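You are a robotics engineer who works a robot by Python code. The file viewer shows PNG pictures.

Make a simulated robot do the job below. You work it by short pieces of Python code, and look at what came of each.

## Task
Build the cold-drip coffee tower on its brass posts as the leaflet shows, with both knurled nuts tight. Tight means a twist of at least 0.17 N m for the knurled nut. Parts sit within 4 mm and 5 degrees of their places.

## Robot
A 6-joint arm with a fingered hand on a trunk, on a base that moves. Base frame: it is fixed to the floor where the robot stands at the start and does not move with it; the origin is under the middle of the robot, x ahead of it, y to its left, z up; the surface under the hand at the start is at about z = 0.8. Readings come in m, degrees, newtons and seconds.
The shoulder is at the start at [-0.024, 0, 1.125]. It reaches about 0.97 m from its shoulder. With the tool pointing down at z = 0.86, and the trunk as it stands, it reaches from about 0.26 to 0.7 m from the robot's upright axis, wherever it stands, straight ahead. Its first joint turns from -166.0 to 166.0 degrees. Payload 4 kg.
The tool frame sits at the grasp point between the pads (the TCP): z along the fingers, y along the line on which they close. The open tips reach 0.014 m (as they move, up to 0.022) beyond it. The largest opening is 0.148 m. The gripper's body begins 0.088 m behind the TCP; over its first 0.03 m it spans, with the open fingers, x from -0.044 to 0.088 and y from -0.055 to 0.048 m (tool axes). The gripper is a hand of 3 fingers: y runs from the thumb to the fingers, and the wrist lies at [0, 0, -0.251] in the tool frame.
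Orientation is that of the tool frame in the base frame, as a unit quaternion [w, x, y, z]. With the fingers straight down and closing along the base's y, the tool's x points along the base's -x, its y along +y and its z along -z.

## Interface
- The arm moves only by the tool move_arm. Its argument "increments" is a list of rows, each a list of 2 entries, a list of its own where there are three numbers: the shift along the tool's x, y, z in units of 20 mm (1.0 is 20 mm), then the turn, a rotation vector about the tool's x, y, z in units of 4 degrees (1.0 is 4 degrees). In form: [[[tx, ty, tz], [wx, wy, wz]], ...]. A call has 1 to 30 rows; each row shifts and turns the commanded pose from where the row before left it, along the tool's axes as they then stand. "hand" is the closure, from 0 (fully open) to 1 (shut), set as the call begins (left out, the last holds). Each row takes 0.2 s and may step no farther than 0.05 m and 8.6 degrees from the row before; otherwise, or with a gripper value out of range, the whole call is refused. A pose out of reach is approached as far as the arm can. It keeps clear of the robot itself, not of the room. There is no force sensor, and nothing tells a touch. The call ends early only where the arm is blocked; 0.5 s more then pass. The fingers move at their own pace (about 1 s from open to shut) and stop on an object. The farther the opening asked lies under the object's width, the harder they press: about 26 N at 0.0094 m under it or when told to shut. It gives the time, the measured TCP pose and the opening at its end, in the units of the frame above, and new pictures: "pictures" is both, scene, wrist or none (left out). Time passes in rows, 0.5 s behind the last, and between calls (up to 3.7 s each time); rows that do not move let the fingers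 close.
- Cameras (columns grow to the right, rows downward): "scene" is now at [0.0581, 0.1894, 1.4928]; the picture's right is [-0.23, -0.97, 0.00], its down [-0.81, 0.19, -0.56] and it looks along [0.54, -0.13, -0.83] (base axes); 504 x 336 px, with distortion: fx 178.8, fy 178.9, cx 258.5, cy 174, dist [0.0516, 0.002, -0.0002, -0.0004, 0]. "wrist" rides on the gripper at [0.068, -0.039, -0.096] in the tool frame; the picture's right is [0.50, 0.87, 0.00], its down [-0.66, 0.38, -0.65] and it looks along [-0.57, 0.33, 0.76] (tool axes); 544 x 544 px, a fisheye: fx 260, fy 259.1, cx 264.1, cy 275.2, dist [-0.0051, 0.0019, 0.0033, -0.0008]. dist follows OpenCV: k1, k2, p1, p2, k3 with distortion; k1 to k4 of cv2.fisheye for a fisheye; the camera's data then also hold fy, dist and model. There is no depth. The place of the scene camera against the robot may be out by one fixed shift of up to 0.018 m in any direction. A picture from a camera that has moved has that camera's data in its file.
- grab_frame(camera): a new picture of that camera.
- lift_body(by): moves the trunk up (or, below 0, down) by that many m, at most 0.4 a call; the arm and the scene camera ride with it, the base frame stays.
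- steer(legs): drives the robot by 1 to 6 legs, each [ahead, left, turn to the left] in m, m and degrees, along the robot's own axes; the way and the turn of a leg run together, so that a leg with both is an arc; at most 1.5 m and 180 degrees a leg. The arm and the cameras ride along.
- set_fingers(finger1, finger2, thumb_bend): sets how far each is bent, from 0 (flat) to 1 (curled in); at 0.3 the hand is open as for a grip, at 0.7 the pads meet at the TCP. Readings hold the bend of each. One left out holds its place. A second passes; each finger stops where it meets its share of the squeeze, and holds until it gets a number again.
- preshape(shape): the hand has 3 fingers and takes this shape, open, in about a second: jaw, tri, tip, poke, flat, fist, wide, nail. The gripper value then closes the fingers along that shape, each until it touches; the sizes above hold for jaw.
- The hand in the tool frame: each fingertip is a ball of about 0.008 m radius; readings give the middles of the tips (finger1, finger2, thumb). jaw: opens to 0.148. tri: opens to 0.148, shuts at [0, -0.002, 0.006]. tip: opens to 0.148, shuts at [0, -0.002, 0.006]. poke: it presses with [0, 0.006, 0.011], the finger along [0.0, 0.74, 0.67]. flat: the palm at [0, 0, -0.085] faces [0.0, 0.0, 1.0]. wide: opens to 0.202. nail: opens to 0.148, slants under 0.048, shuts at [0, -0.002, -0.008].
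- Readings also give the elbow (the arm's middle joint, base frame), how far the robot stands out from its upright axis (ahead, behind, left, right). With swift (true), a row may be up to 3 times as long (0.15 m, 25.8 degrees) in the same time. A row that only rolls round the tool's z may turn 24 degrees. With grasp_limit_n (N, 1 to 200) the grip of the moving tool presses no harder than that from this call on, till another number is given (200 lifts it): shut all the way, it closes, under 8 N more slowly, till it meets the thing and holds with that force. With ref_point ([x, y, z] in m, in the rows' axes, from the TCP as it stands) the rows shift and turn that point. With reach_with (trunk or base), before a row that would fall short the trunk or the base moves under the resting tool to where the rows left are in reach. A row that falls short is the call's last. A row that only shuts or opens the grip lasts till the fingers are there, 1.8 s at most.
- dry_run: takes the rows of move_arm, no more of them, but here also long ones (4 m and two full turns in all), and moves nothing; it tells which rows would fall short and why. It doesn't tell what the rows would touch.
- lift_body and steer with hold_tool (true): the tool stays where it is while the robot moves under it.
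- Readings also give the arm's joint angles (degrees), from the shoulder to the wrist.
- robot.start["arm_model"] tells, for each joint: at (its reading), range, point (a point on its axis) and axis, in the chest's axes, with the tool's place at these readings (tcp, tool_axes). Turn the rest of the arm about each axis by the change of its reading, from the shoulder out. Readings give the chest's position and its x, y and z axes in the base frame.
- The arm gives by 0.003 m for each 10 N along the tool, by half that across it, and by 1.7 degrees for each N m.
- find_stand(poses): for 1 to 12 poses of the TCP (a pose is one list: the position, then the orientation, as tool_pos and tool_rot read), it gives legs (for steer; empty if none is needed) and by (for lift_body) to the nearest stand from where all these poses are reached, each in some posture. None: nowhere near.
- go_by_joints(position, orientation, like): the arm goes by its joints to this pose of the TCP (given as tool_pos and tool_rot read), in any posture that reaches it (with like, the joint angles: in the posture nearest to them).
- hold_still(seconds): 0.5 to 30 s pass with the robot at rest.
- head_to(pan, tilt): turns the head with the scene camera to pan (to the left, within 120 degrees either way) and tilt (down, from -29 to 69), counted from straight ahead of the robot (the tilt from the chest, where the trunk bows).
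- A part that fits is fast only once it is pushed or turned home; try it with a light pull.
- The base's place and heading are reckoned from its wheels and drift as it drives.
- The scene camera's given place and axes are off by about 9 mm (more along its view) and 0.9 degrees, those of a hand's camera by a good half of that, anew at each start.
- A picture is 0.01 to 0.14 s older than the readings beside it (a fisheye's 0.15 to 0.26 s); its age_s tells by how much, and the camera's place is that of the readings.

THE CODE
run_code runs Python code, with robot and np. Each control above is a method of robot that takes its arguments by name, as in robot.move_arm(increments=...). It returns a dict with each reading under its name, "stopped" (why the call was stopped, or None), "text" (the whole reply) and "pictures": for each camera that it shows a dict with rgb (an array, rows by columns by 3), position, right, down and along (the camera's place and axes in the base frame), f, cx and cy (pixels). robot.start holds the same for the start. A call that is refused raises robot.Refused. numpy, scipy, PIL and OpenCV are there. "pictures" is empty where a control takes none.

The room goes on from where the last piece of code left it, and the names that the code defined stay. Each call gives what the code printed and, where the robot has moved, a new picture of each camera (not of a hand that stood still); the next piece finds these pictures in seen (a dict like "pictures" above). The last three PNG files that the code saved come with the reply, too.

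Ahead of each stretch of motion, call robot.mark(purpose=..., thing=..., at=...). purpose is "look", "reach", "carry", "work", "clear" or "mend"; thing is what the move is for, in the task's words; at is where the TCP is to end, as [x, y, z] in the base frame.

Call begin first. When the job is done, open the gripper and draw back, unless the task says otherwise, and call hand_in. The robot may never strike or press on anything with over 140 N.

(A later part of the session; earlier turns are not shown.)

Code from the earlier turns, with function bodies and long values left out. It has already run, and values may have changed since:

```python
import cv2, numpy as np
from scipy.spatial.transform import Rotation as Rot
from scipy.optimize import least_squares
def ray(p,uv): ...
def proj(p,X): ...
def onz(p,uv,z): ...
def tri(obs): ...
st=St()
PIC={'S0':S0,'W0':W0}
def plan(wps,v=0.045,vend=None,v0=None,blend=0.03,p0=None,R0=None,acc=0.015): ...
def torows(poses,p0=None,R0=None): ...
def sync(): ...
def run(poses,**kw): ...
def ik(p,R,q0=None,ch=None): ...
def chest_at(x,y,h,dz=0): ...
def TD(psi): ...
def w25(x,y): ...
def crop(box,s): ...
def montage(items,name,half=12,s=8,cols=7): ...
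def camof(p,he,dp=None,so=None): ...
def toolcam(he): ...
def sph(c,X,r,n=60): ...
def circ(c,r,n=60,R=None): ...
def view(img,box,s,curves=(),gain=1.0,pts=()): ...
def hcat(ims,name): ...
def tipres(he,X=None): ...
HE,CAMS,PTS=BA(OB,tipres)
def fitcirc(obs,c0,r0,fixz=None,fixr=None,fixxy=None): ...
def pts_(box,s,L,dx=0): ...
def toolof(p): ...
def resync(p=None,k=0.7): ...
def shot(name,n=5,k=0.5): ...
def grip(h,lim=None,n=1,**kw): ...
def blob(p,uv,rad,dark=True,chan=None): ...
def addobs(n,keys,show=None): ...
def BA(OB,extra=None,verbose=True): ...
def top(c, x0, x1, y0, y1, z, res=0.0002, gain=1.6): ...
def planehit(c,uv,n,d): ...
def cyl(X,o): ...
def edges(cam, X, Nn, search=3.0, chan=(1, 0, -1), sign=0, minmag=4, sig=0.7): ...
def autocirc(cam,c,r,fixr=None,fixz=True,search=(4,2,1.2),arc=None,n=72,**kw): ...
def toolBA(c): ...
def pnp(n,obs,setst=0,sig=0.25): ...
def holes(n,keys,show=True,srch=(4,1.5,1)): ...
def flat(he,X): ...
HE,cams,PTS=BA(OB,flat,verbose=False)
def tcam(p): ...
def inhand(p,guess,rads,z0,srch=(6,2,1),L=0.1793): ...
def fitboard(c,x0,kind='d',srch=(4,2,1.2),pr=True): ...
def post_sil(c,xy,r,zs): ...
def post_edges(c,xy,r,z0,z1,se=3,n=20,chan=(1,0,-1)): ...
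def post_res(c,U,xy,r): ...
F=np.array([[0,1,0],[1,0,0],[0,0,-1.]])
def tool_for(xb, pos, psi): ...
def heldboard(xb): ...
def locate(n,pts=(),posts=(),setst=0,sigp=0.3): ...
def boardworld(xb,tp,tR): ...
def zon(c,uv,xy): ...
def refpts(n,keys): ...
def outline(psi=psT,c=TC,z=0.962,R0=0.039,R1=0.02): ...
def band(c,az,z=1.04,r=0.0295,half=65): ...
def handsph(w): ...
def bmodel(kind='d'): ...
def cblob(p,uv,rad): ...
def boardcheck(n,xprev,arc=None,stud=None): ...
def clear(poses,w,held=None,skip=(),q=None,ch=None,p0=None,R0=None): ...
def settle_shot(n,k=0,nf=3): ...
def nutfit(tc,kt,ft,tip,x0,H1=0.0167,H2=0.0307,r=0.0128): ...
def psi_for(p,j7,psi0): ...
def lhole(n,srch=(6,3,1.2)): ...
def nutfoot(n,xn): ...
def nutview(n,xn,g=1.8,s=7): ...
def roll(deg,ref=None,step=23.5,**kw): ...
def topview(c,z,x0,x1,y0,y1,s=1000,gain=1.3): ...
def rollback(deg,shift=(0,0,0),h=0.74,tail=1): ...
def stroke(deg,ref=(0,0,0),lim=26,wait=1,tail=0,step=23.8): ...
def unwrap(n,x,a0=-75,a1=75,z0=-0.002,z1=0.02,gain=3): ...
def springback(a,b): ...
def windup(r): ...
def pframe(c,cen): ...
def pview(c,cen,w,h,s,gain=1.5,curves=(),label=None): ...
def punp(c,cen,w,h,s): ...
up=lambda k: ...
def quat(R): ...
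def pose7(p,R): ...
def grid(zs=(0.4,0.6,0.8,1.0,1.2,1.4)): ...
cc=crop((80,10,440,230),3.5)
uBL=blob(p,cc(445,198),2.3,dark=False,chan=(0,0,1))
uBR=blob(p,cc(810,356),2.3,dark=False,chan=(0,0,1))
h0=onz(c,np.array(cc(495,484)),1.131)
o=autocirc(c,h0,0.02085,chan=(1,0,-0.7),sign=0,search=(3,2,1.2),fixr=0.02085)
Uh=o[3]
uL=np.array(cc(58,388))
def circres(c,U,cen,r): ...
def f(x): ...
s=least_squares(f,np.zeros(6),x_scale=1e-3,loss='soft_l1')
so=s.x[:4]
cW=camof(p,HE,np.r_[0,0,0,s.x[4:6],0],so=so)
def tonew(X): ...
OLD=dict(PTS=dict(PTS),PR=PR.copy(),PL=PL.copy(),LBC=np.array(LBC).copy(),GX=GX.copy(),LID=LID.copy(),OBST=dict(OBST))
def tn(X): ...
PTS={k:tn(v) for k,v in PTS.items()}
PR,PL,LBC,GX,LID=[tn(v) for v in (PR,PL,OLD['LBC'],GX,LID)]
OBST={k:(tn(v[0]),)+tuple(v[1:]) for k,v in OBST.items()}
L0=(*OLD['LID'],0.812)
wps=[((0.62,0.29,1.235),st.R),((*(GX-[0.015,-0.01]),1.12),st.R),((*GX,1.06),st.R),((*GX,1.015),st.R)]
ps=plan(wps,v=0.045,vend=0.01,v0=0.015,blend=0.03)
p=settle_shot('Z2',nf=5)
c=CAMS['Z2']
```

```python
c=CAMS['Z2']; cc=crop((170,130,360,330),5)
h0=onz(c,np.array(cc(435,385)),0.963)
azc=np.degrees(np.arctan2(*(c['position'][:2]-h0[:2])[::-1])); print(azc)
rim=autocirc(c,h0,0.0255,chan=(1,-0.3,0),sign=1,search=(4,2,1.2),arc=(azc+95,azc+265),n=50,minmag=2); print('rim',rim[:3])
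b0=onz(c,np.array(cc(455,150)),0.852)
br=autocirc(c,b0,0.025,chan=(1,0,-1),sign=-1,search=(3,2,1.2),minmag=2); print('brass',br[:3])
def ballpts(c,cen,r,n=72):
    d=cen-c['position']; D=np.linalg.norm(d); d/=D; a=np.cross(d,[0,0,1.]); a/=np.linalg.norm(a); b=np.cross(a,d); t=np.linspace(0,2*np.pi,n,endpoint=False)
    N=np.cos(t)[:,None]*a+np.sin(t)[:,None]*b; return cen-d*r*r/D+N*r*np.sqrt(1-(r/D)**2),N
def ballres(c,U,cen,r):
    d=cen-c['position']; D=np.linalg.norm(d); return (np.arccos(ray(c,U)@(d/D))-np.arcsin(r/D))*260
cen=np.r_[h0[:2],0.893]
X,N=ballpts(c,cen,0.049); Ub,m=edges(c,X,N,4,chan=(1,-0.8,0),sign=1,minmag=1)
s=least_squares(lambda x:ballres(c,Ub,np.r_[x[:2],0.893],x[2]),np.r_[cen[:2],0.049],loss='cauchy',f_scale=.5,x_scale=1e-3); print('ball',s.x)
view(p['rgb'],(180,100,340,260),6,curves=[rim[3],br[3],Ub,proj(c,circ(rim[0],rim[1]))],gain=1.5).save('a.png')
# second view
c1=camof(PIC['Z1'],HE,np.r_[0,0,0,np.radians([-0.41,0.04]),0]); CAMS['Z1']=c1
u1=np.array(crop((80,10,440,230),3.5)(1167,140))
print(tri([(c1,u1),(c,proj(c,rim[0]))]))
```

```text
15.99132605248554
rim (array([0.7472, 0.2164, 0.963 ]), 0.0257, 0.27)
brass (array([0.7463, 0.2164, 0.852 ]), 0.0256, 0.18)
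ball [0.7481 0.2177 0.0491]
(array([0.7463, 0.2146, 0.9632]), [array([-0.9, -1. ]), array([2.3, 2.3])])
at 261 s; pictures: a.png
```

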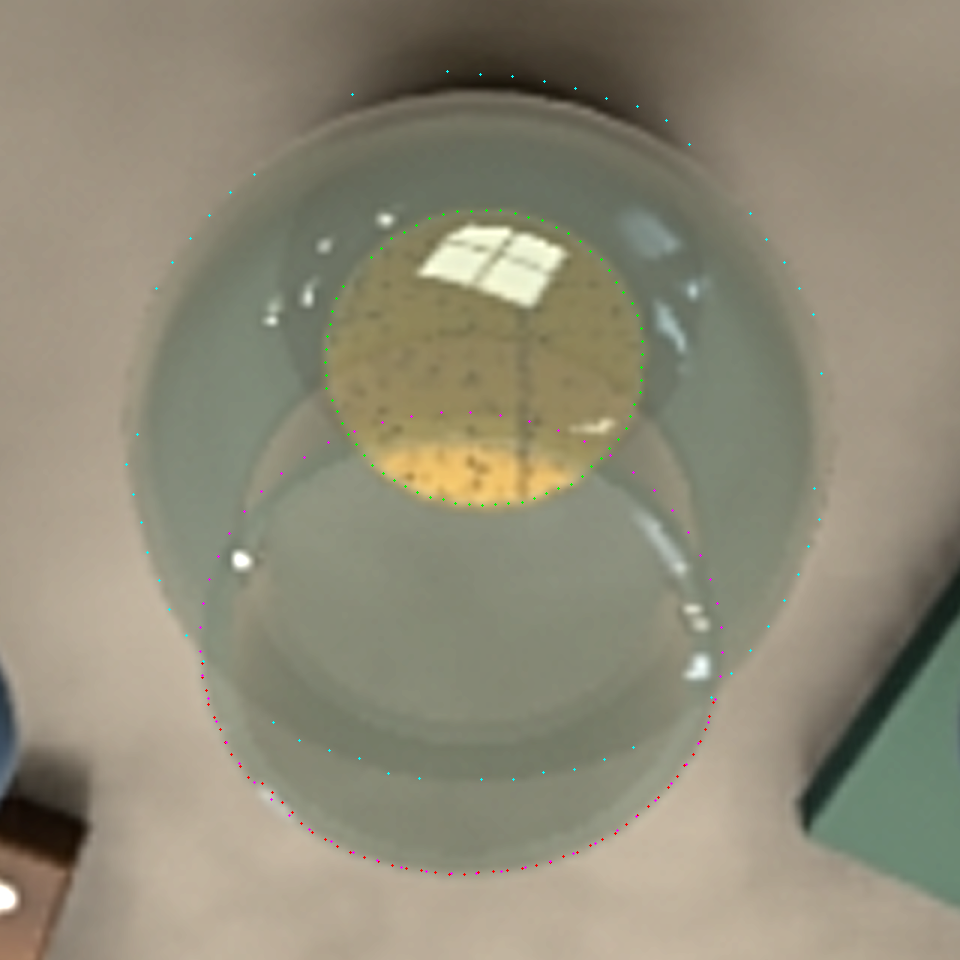

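```python
d=np.array([0.0023,0.0055,0]); dz=0.9535-1.0147
robot.mark(purpose='reach',thing='glass globe',at=[0.748,0.218,0.9535])
ps=plan([(st.p+d+[0,0,-0.022],st.R),(st.p+d+[0,0,dz],st.R)],v=0.02,vend=0.004,v0=0.012,blend=0.008)
r=run(ps+[ps[-1]])
p=settle_shot('Z3',nf=5); c=CAMS['Z3']; tp,tR=toolBA(c); print(tp)
def globefit(n,brz,x0=(0,0)):
    # brass plate in the tool's upright frame
    tc=tcam(PIC[n]); o=autocirc(tc,np.r_[x0,brz],0.0256,chan=(1,0,-1),sign=-1,search=(5,3,1.2),minmag=2,fixr=0.0256)
    f=fitcirc([(tc,o[3])],o[0],0.0256,fixr=0.0256); print('plate (fixed z)',(o[0]*1e3).round(1),o[2],'free z',(f[0]*1e3).round(1),f[2],len(o[3])); return o[0],f[0],o[3]
g=globefit('Z3',0.852-tp[2]); tc=tcam(p)
view(p['rgb'],(150,130,380,360),4.5,curves=[g[2],proj(tc,circ(g[0]+[0,0,0.111],0.0257))],gain=1.5).save('a.png')
```

```text
t=262.6 pos [0.7474 0.2177 0.955 ] err mm [-0.6 -0.4  1.2] rot err [-0.  0.  0.] w 0.0781 J [69.9, 44.3, 0.0, 74.4, 8.4, 58.8, 23.8] stopped None
cam-tool err [-1.1 -0.9  1. ] [ 0.12 -0.03 -0.04]
[0.7468 0.2172 0.9548]
plate (fixed z) [   1.2   -2.1 -102.8] 0.75 free z [  0.4  -0.6 -98.5] 0.2 58
at 263 s; pictures: scene, wrist, a.png
```

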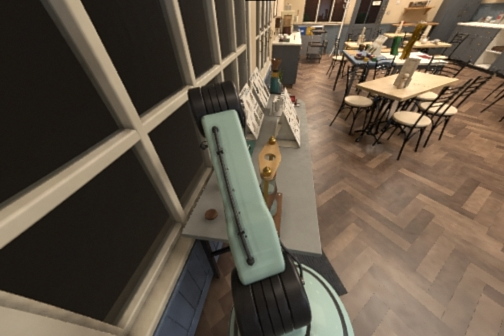

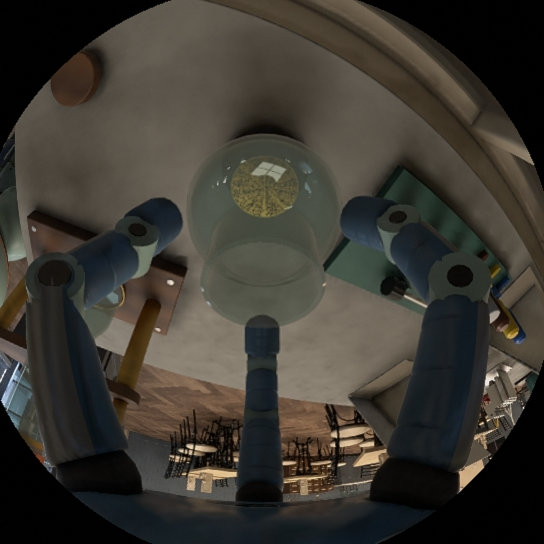

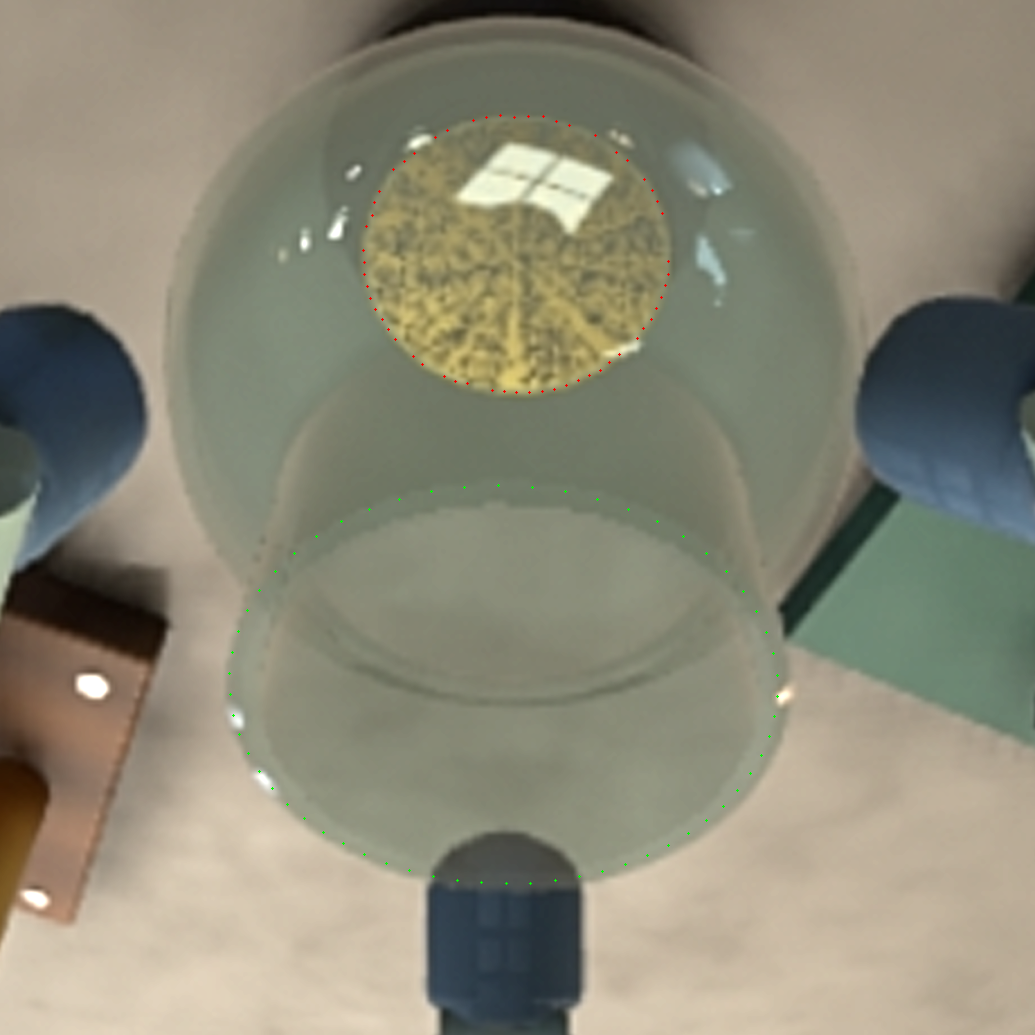

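```python
r=grip(1.0,20,n=3)
p=settle_shot('Z4',nf=4); tp,tR=toolBA(CAMS['Z4']); print(tp)
g4=globefit('Z4',-0.099); tc=tcam(p)
view(p['rgb'],(150,130,380,360),4.5,curves=[g4[2],proj(tc,circ(g4[1]+[0,0,0.109],0.026))],gain=1.5).save('a.png')
```

```text
t=264.8 pos [0.7473 0.2177 0.9545] err mm [-0.7 -0.4  0.7] rot err [-0.  0.  0.] w 0.0473 J [70.0, 44.4, 0.0, 74.5, 8.5, 58.8, 23.8] stopped None
[0.58, 0.58, 0.57] [[0.0271, 0.0145, 0.004], [-0.0261, 0.0152, 0.0051], [0.0006, -0.0302, 0.0047]]
cam-tool err [-1.2 -1.   0.6] [ 0.15 -0.05 -0.06]
[0.7468 0.2171 0.9544]
plate (fixed z) [ -0.2  -0.6 -99. ] 0.39 free z [ -0.3  -0.4 -98.5] 0.37 69
at 265 s; pictures: scene, wrist, a.png
```

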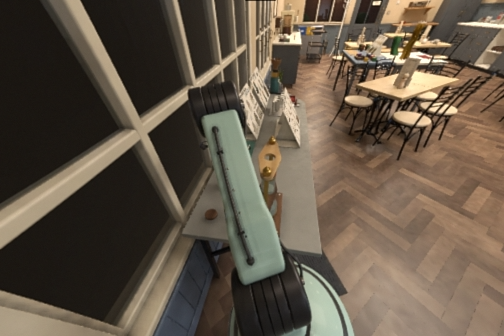

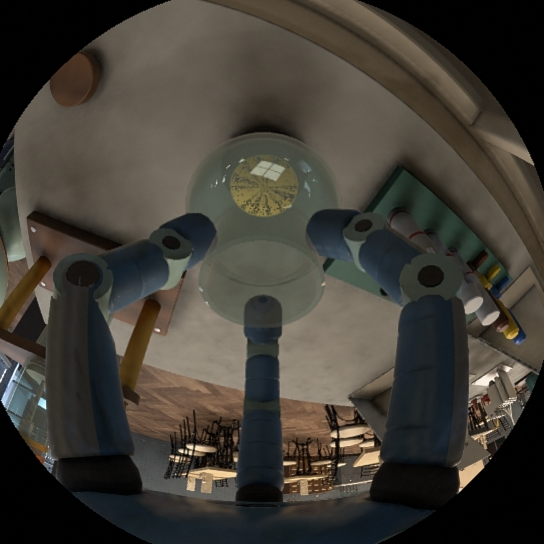

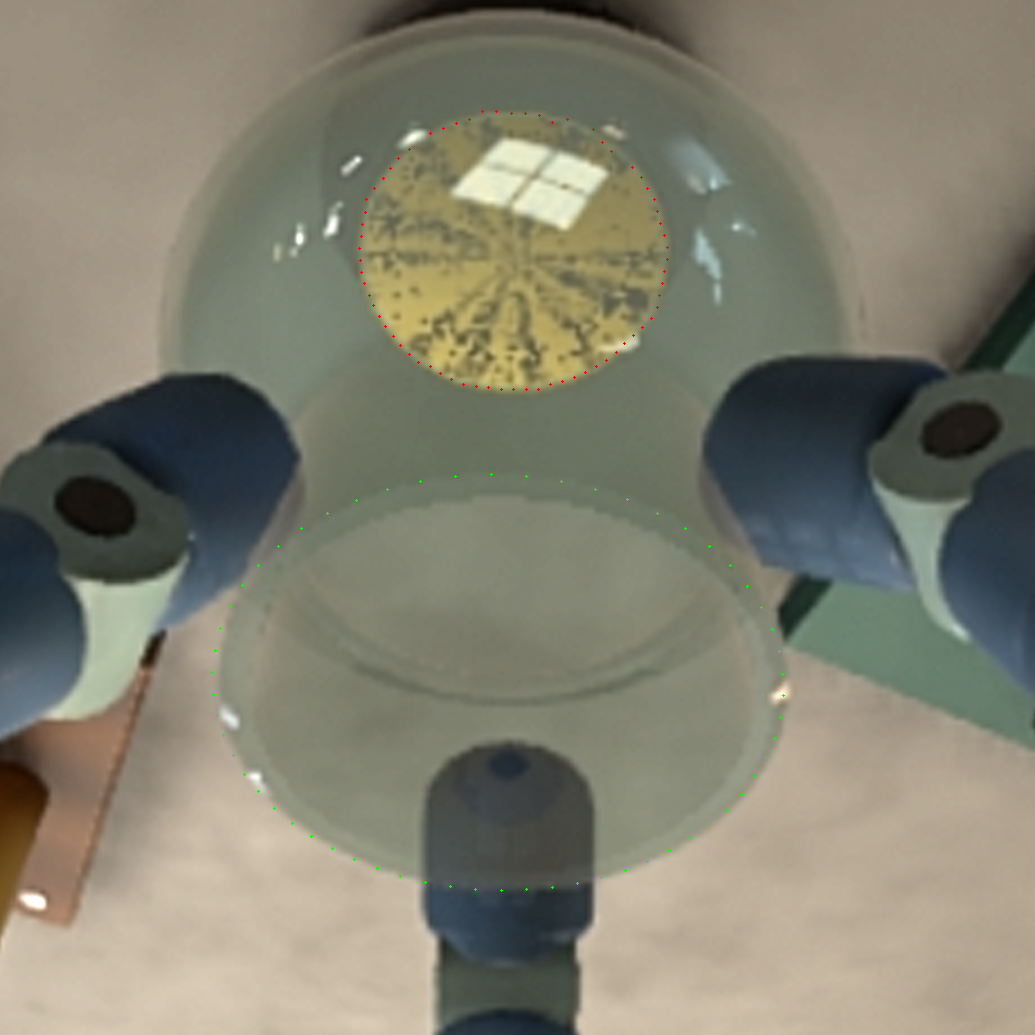

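```python
robot.mark(purpose='carry',thing='glass globe',at=[0.748,0.218,1.04])
ps=plan([(st.p+[0,0,0.085],st.R)],v=0.022,vend=0.018,v0=0.005,acc=0.004)
print(len(ps)); r=run(ps)
p=settle_shot('Z5',nf=4); tp,tR=toolBA(CAMS['Z5']); print(tp)
g5=globefit('Z5',-0.099); tc=tcam(p)
view(p['rgb'],(150,90,380,360),4,curves=[g5[2],proj(tc,circ(g5[1]+[0,0,0.109],0.026))],gain=1.5).save('a.png')
```

```text
6
t=266.4 pos [0.748  0.2174 1.0402] err mm [ 0.  -0.7  1.4] rot err [-0.  0.  0.] w 0.0475 J [71.0, 39.2, 0.0, 69.0, 7.8, 69.4, 24.4] stopped None
cam-tool err [-1.2 -1.9  3. ] [0.06 0.01 0.02]
[0.7468 0.2162 1.0418]
plate (fixed z) [ -0.4  -1.  -99. ] 0.78 free z [ -1.1   0.8 -94.6] 0.16 42
at 266 s; pictures: scene, wrist, a.png
```

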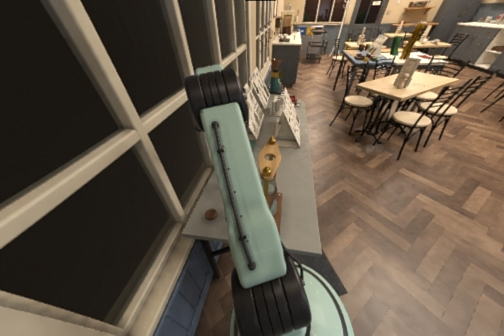

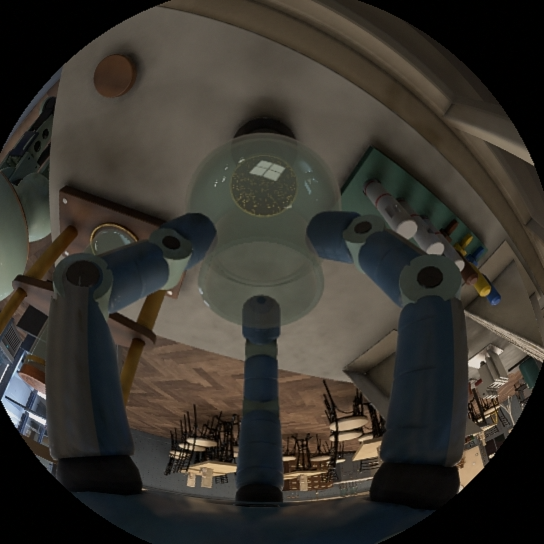

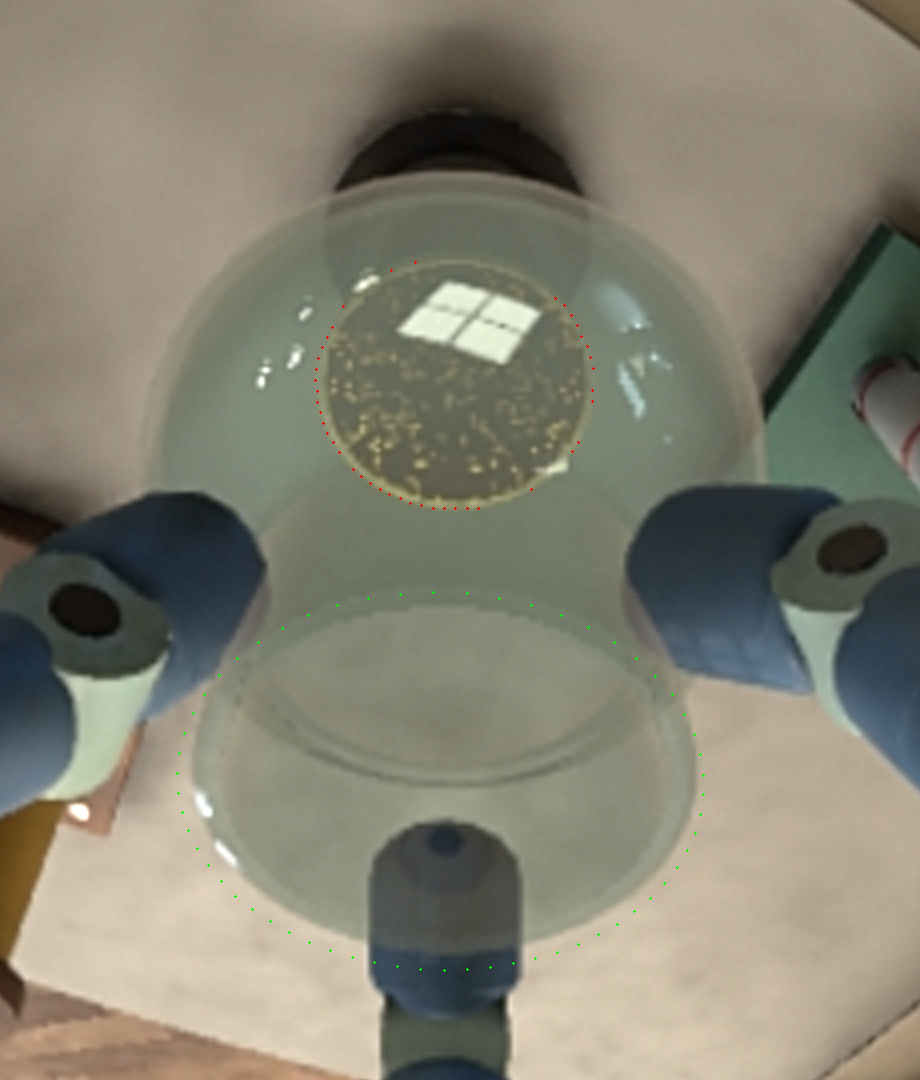

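```python
heldG=np.array([[0,0,0.06,0.049],[0,0,0.105,0.026],[0,0,0.125,0.021],[0,0,0.142,0.012]])
wps=[((0.735,0.235,1.15),st.R),((0.675,0.315,1.295),st.R),((0.61,0.37,1.322),st.R),((*LBC,1.32),st.R),((*LBC,1.302),st.R)]
ps=plan(wps,v=0.04,vend=0.006,v0=0.015,blend=0.025,acc=0.008); clear(ps,0.048,held=heldG,skip=('globe','neck'))
d=robot.dry_run(increments=torows(ps))['text']; print(d)
if d.startswith('every'):
    robot.mark(purpose='carry',thing='glass globe',at=[LBC[0],LBC[1],1.302])
    r=run(ps+[ps[-1]])
    p=settle_shot('Z6',nf=5); c=CAMS['Z6']; tp,tR=toolBA(c); print(tp)
    g6=globefit('Z6',-0.099); tc=tcam(p)
    cur=[proj(c,circ(np.r_[LBC,1.131],0.02085)),proj(c,np.array([PTS[k] for k in ('sBR','sBL','tipL','tipR')])),proj(c,circ(np.r_[PR,1.131+0.0167],0.0128,24)),proj(c,circ(np.r_[PL,1.131+0.0167],0.0128,24)),g6[2]]
    view(p['rgb'],(130,60,400,280),4.5,curves=cur,gain=1.4).save('a.png')
```

```text
15 rows; clear {'top': (0.017, 14, 47)} ik 0.0 qend [97.  5.  0. 83.  8. 94.  2.] J7 2.0 24.0 J6min 71.0
every row is in reach
fingertips at the last pose, as now bent (base frame): [[0.56, 0.363, 1.298], [0.507, 0.371, 1.297], [0.541, 0.411, 1.298]]
t=269.9 pos [0.5355 0.3815 1.3019] err mm [-0.5 -0.8 -0.1] rot err [-0.  0.  0.] w 0.0472 J [96.8, 5.0, 0.0, 82.2, 7.6, 93.7, 1.6] stopped None
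cam-tool err [-1.5 -0.5 -0.2] [ 0.11  0.03 -0.01]
[0.5346 0.3818 1.3018]
plate (fixed z) [ -0.3  -0.6 -99. ] 0.36 free z [ -0.1  -0.9 -99.9] 0.32 67
at 270 s; pictures: scene, wrist, a.png
```

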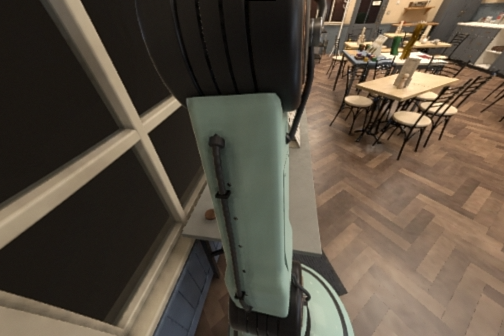

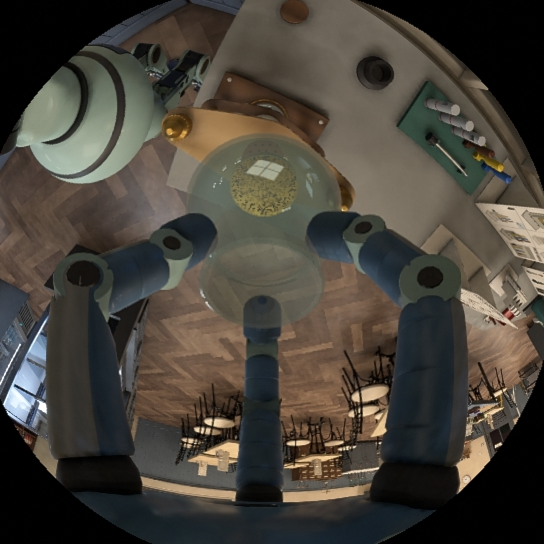

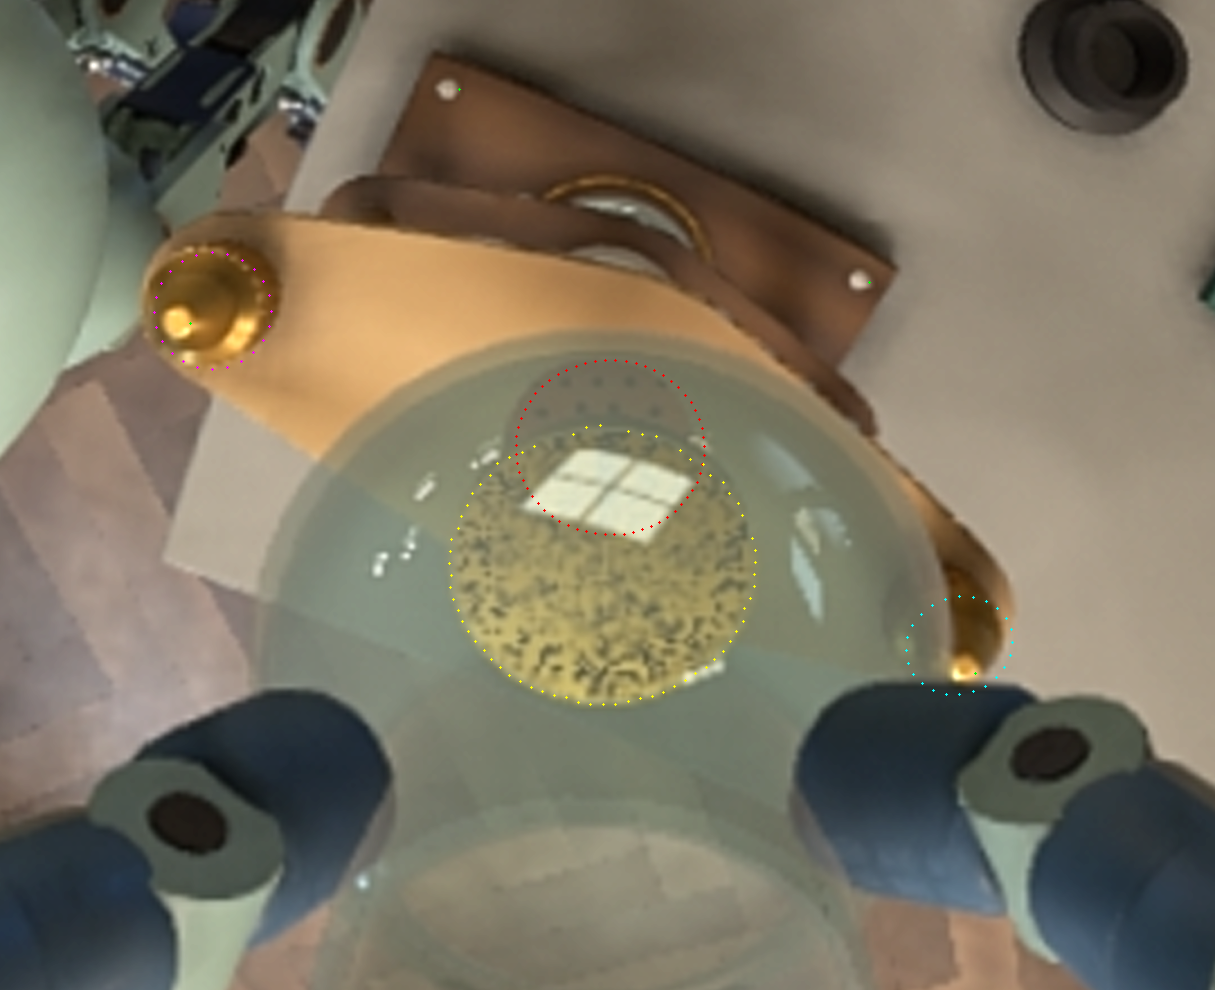

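```python
cc=crop((130,60,400,280),4.5); p=PIC['Z6']
uBL=blob(p,cc(448,89),2.0,dark=False,chan=(0,0,1)); uBR=blob(p,cc(859,280),2.0,dark=False,chan=(0,0,1))
nl=autocirc(c,onz(c,np.array(cc(206,306)),1.1477),0.0128,chan=(1,1,1),search=(2,1.2),fixr=0.0128); print(nl[:3])
ho=autocirc(c,onz(c,np.array(cc(600,447)),1.131),0.02085,chan=(-1,1,0),sign=1,search=(2.5,1.5),fixr=0.02085,arc=(-45,75),n=30,minmag=0.8); print(ho[:3],len(ho[3]))
def fitcam(n,pts,circs,sr=0.008):
    p=PIC[n]
    def f(d):
        c=camof(p,HE,d); o=[d[:3]/0.002,d[3:]/sr]
        for X,uv,sg in pts: o.append((proj(c,PTS[X] if isinstance(X,str) else X)-uv)/sg)
        for U,cen,r in circs: o.append(circres(c,U,cen,r)/0.35/np.sqrt(max(1,len(U)/5)))
        return np.concatenate(o)
    s=least_squares(f,np.zeros(6),x_scale=1e-3,loss='soft_l1',f_scale=2); CAMS[n]=c=camof(p,HE,s.x); tp,tR=toolBA(c)
    print(n,(s.x[:3]*1e3).round(1),np.degrees(s.x[3:]).round(2),'cost',round(s.cost,1),'tool',tp,'tilt',np.degrees(Rot.from_matrix(tR@st.R.T).as_rotvec()).round(2)); return tp,tR
tp,tR=fitcam('Z6',[('sBL',uBL,.25),('sBR',uBR,.25),('tipL',np.array(cc(177,321)),.5),('tipR',np.array(cc(964,668)),.6)],[(ho[3],np.r_[LBC,1.131],0.02085)])
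c=CAMS['Z6']
pl=tp+tR@F.T@np.array([-0.0003,-0.0006,-0.099]); tip=tp+tR@F.T@np.array([-0.0003,-0.0006,-0.15]); print('plate',pl,'tip',tip,'hole',LBC)
cur=[proj(c,circ(np.r_[LBC,1.131],0.02085)),proj(c,np.array([PTS[k] for k in ('sBR','sBL','tipL','tipR')])),ho[3],proj(c,circ(np.r_[PL,1.131+0.0167],0.0128,24))]
view(p['rgb'],(150,70,360,230),5.5,curves=cur,gain=1.5).save('a.png')
```

```text
(array([0.5447, 0.4745, 1.1477]), 0.0128, 0.47)
(array([0.5352, 0.3844, 1.131 ]), 0.0209, 0.33) 19
Z6 [-0.1 -0.3 -0.2] [-0.46 -0.16  0.01] cost 5.7 tool [0.5347 0.3808 1.3016] tilt [-0.35 -0.13  0.  ]
plate [0.5346 0.3805 1.2026] tip [0.5348 0.3802 1.1516] hole [0.536  0.3823]
at 270 s; pictures: a.png
```

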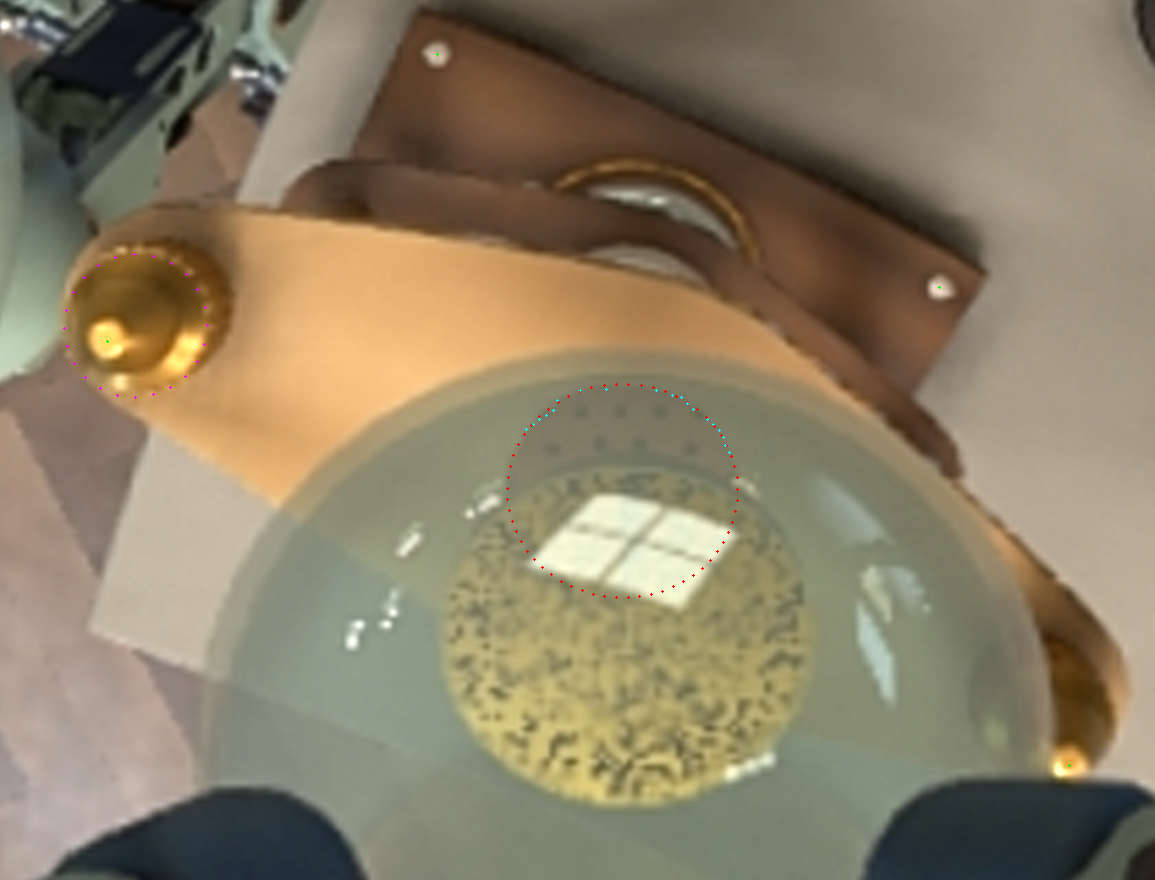

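```python
robot.mark(purpose='carry',thing='glass globe',at=[0.5374,0.3842,1.258])
d=np.array([0.0014,0.0019,0])
ps=plan([(st.p+d+[0,0,-0.012],st.R),(st.p+d+[0,0,-0.044],st.R)],v=0.01,vend=0.004,v0=0.008,blend=0.004)
r=run(ps+[ps[-1]])
p=settle_shot('Z7',nf=5); c=CAMS['Z7']; g7=globefit('Z7',-0.099)
c0=camof(p,HE,np.r_[0,0,0,np.radians([-0.45,-0.1]),0])
cur=[proj(c0,circ(np.r_[LBC,1.131],0.02085)),proj(c0,np.array([PTS[k] for k in ('sBR','sBL','tipL','tipR')])),proj(c0,circ(np.r_[PR,1.131+0.0167],0.0128,24)),proj(c0,circ(np.r_[PL,1.131+0.0167],0.0128,24)),g7[2]]
view(p['rgb'],(120,60,400,290),4.2,curves=cur,gain=1.4).save('a.png')
```

```text
t=271.2 pos [0.538  0.3815 1.258 ] err mm [ 0.6 -2.7  0. ] rot err [-0.  0.  0.] w 0.0472 J [95.7, 4.0, 0.0, 90.4, 7.7, 86.3, 1.7] stopped None
cam-tool err [-0.9 -2.4  0.9] [-0.01 -0.02  0.07]
plate (fixed z) [ -0.3  -0.6 -99. ] 0.38 free z [  -0.    -1.2 -100.6] 0.26 71
at 271 s; pictures: scene, wrist, a.png
```

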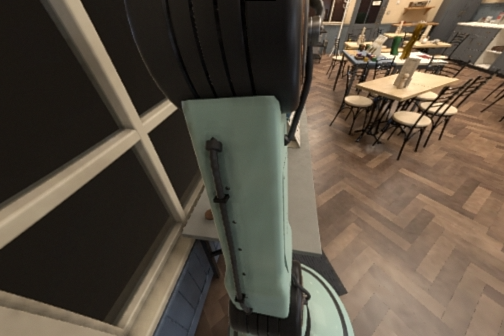

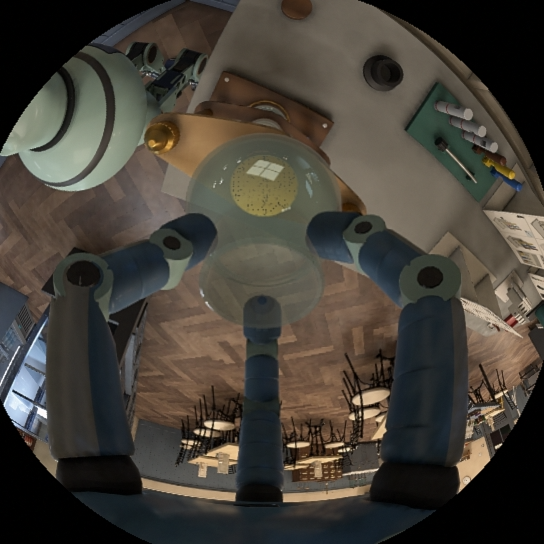

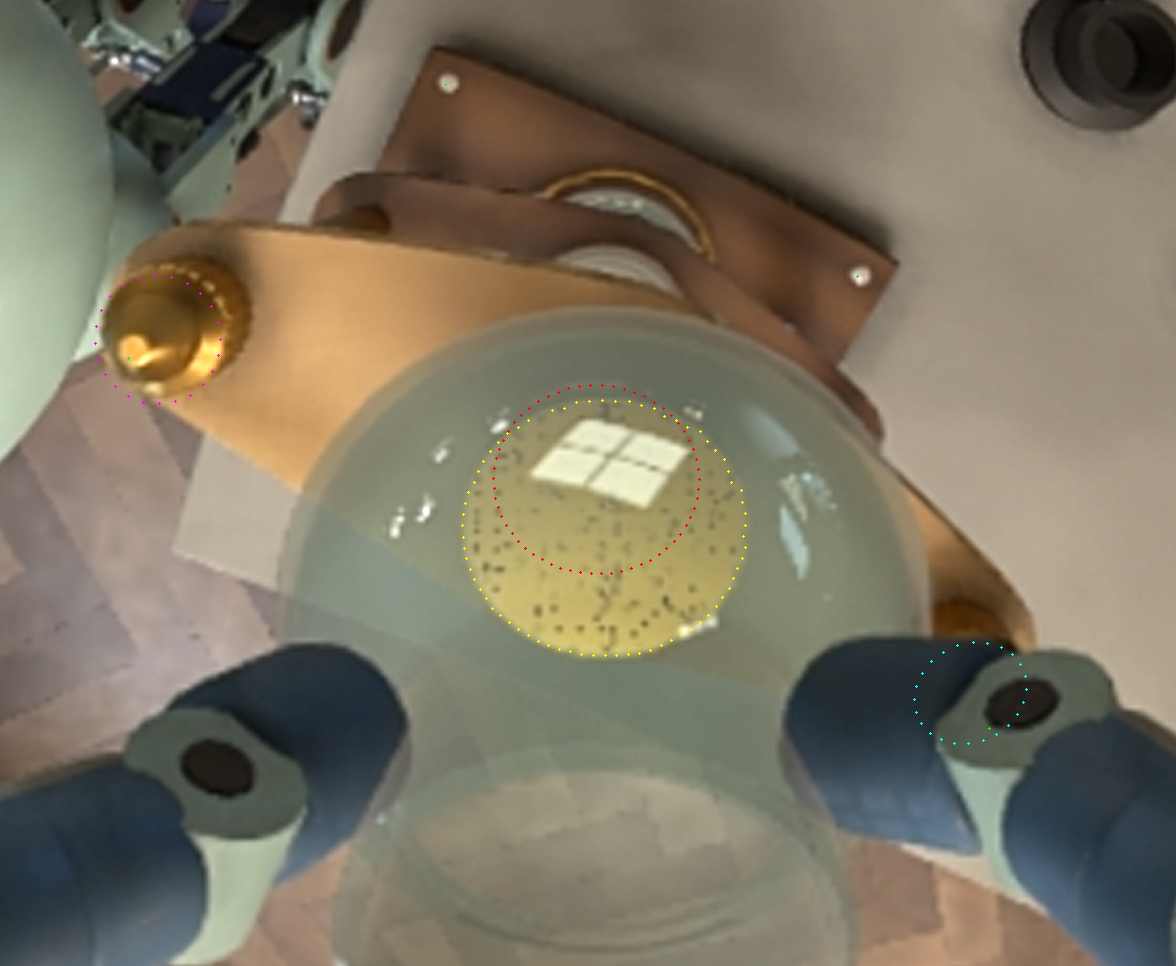

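```python
cc=crop((120,60,400,290),4.2)
uBL=blob(p,cc(448,83),2.1,dark=False,chan=(0,0,1)); uBR=blob(p,cc(861,276),2.1,dark=False,chan=(0,0,1))
tp,tR=fitcam('Z7',[('sBL',uBL,.25),('sBR',uBR,.25),('tipL',np.array(cc(134,352)),.4)],[])
print('plate',tp+tR@F.T@np.array([-0.0003,-0.0006,-0.099]),'hole',LBC)
```

```text
Z7 [-1.   0.2  0.8] [-0.37 -0.1  -0.02] cost 0.6 tool [0.5357 0.3815 1.2597] tilt [-0.38 -0.12  0.06]
plate [0.5355 0.3812 1.1607] hole [0.536  0.3823]
at 271 s; pictures: none, as the robot has not moved
```

```python
robot.mark(purpose='carry',thing='glass globe',at=[0.5378,0.3852,1.242])
d=np.array([0.0004,0.001,0])
ps=plan([(st.p+d+[0,0,-0.004],st.R),(st.p+d+[0,0,-0.018],st.R)],v=0.004,vend=0.002,v0=0.004,blend=0.001,acc=0.001)
r=run(ps+[ps[-1]])
p=settle_shot('Z8',nf=5); c=CAMS['Z8']; g8=globefit('Z8',-0.099)
c0=camof(p,HE,np.r_[0,0,0,np.radians([-0.4,-0.1]),0])
cur=[proj(c0,np.array([PTS[k] for k in ('sBR','sBL','tipL','tipR')])),proj(c0,circ(np.r_[PL,1.131+0.0167],0.0128,24)),g8[2]]
view(p['rgb'],(120,60,400,340),3.6,curves=cur,gain=1.4).save('a.png')
```

```text
t=272.6 pos [0.5395 0.385  1.24  ] err mm [ 1.7 -0.2  0. ] rot err [-0.  0.  0.] w 0.0472 J [95.2, 3.7, 0.0, 93.8, 7.7, 83.3, 1.8] stopped None
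cam-tool err [-1.  -1.1 -0.9] [ 0.19  0.02 -0.12]
plate (fixed z) [ -0.2  -0.8 -99. ] 0.41 free z [ -0.5  -0.2 -97.3] 0.3 68
at 273 s; pictures: scene, wrist, a.png
```

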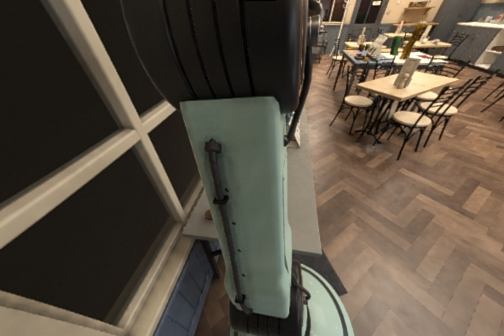

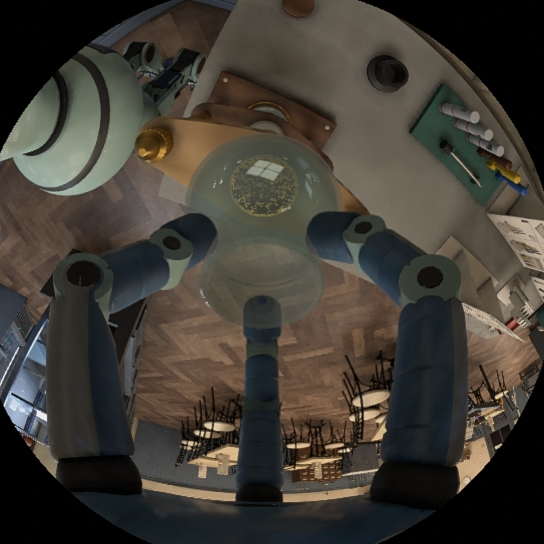

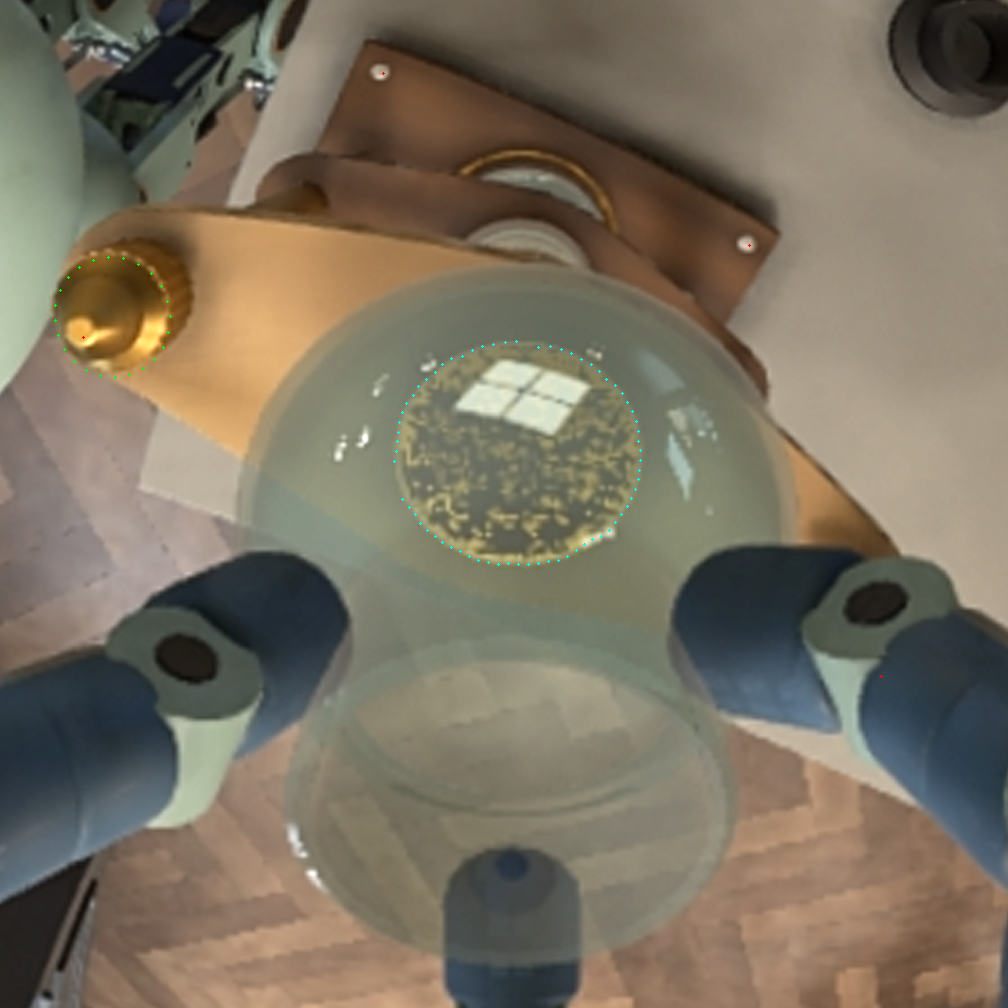

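```python
robot.mark(purpose='carry',thing='glass globe',at=[0.5378,0.3852,1.238])
ps=plan([(st.p+[0,0,-0.0035],st.R)],v=0.002,vend=0.002,v0=0.002,blend=0.001)
r=run(ps+[ps[-1]])
p=settle_shot('Z9',nf=5); c=CAMS['Z9']; g9=globefit('Z9',-0.099)
hcat([view(PIC[k]['rgb'],(120,100,360,340),2.6,gain=1.4) for k in ('Z8','Z9')],'a.png')
```

```text
t=273.3 pos [0.5388 0.3842 1.2392] err mm [ 1.  -1.   2.7] rot err [-0.11  0.01 -0.  ] w 0.0471 J [95.4, 3.8, 0.0, 93.9, 7.8, 83.1, 1.5] stopped None
cam-tool err [-0.7 -1.6  4.1] [-0.07 -0.04  0.01]
plate (fixed z) [ -0.5  -0.4 -99. ] 0.43 free z [ -0.9   0.3 -97.2] 0.29 61
at 273 s; pictures: scene, wrist, a.png
```

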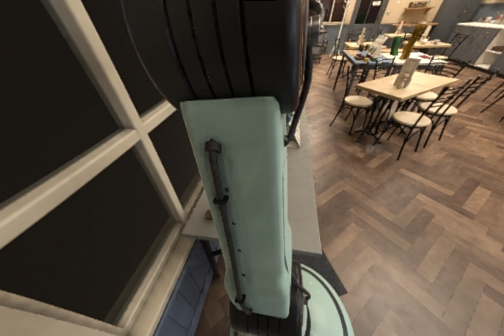

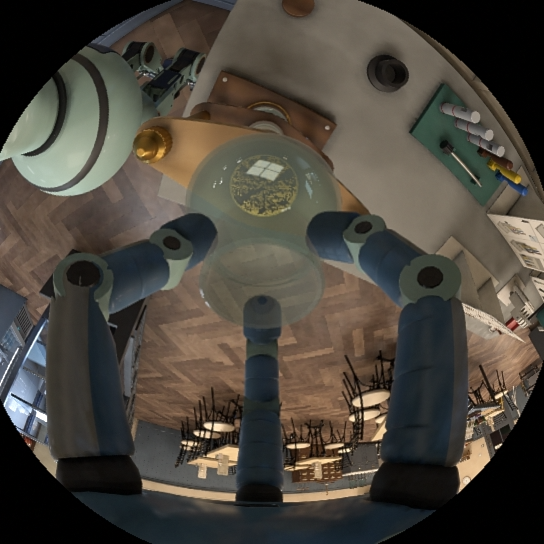

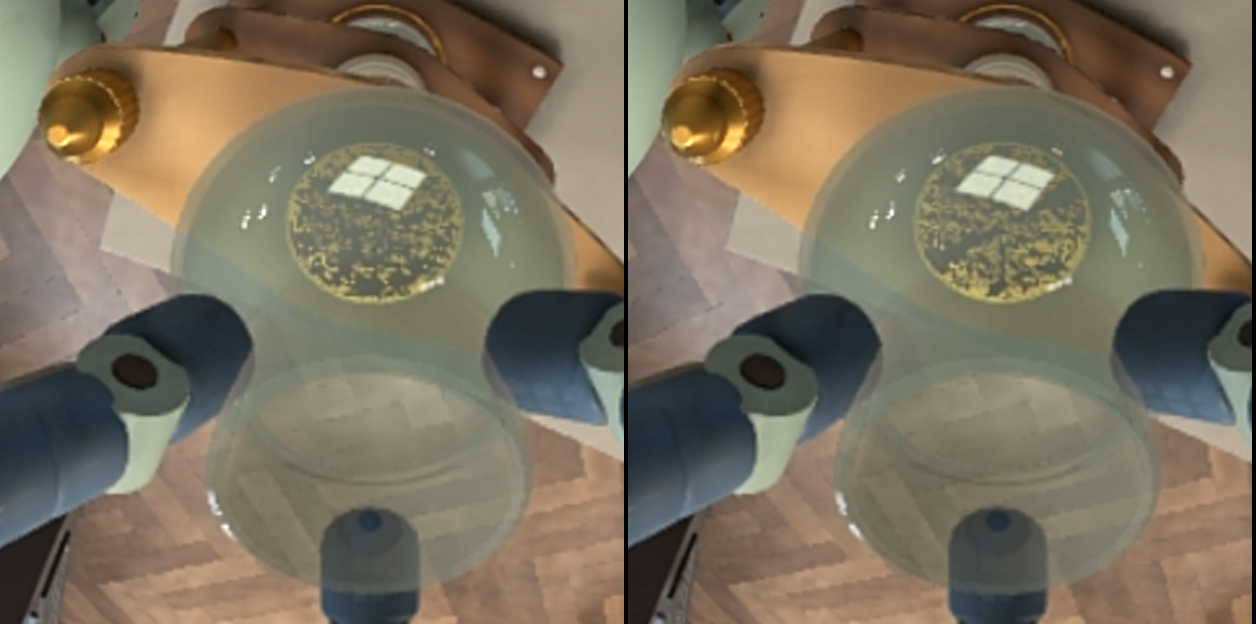

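```python
robot.mark(purpose='clear',thing='glass globe',at=[0.5378,0.3852,1.295])
r=run([(st.p+[0,0,0.002],st.R),(st.p+[0,0,0.003],st.R),(st.p+[0,0,0.003],st.R)],hand=0.47)
print(r['fingertips'])
ps=plan([(st.p+[0,0,0.05],st.R)],v=0.025,vend=0.015,v0=0.012)
r=run(ps+[ps[-1]])
p=settle_shot('Za',nf=5); c=CAMS['Za']
c0=camof(p,HE,np.r_[0,0,0,np.radians([-0.4,-0.1]),0])
cur=[proj(c0,np.array([PTS[k] for k in ('sBR','sBL','tipL','tipR')])),proj(c0,circ(np.r_[LBC,1.141],0.0256)),proj(c0,circ(np.r_[LBC,1.25],0.026))]
view(p['rgb'],(120,60,400,290),4.2,curves=cur,gain=1.4).save('a.png')
L0=(*LID,0.812)
hcat([pview(CAMS[k],L0,0.09,0.09,3500,label=k,curves=[circ((*LID,0.817),0.028),circ((*LID,0.807),0.028)]) for k in ('Z2','Z3','Z4','Z6')],'b.png')
```

```text
t=274.4 pos [0.5387 0.3843 1.2397] err mm [ 0.9 -0.9  0.2] rot err [-0.  0.  0.] w 0.0783 J [95.4, 3.7, 0.0, 93.8, 7.7, 83.2, 1.6] stopped None
[[0.0412, 0.0236, 0.0062], [-0.0412, 0.0244, 0.0064], [0.0004, -0.0476, 0.0053]]
t=275.3 pos [0.5391 0.3837 1.2886] err mm [ 1.3 -1.5 -0.9] rot err [-0.11  0.01 -0.  ] w 0.0785 J [96.2, 4.1, 0.0, 85.2, 7.6, 91.4, 2.0] stopped None
cam-tool err [ 1.6 -0.8  0. ] [ 0.01 -0.06  0.01]
at 275 s; pictures: scene, wrist, a.png, b.png
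```

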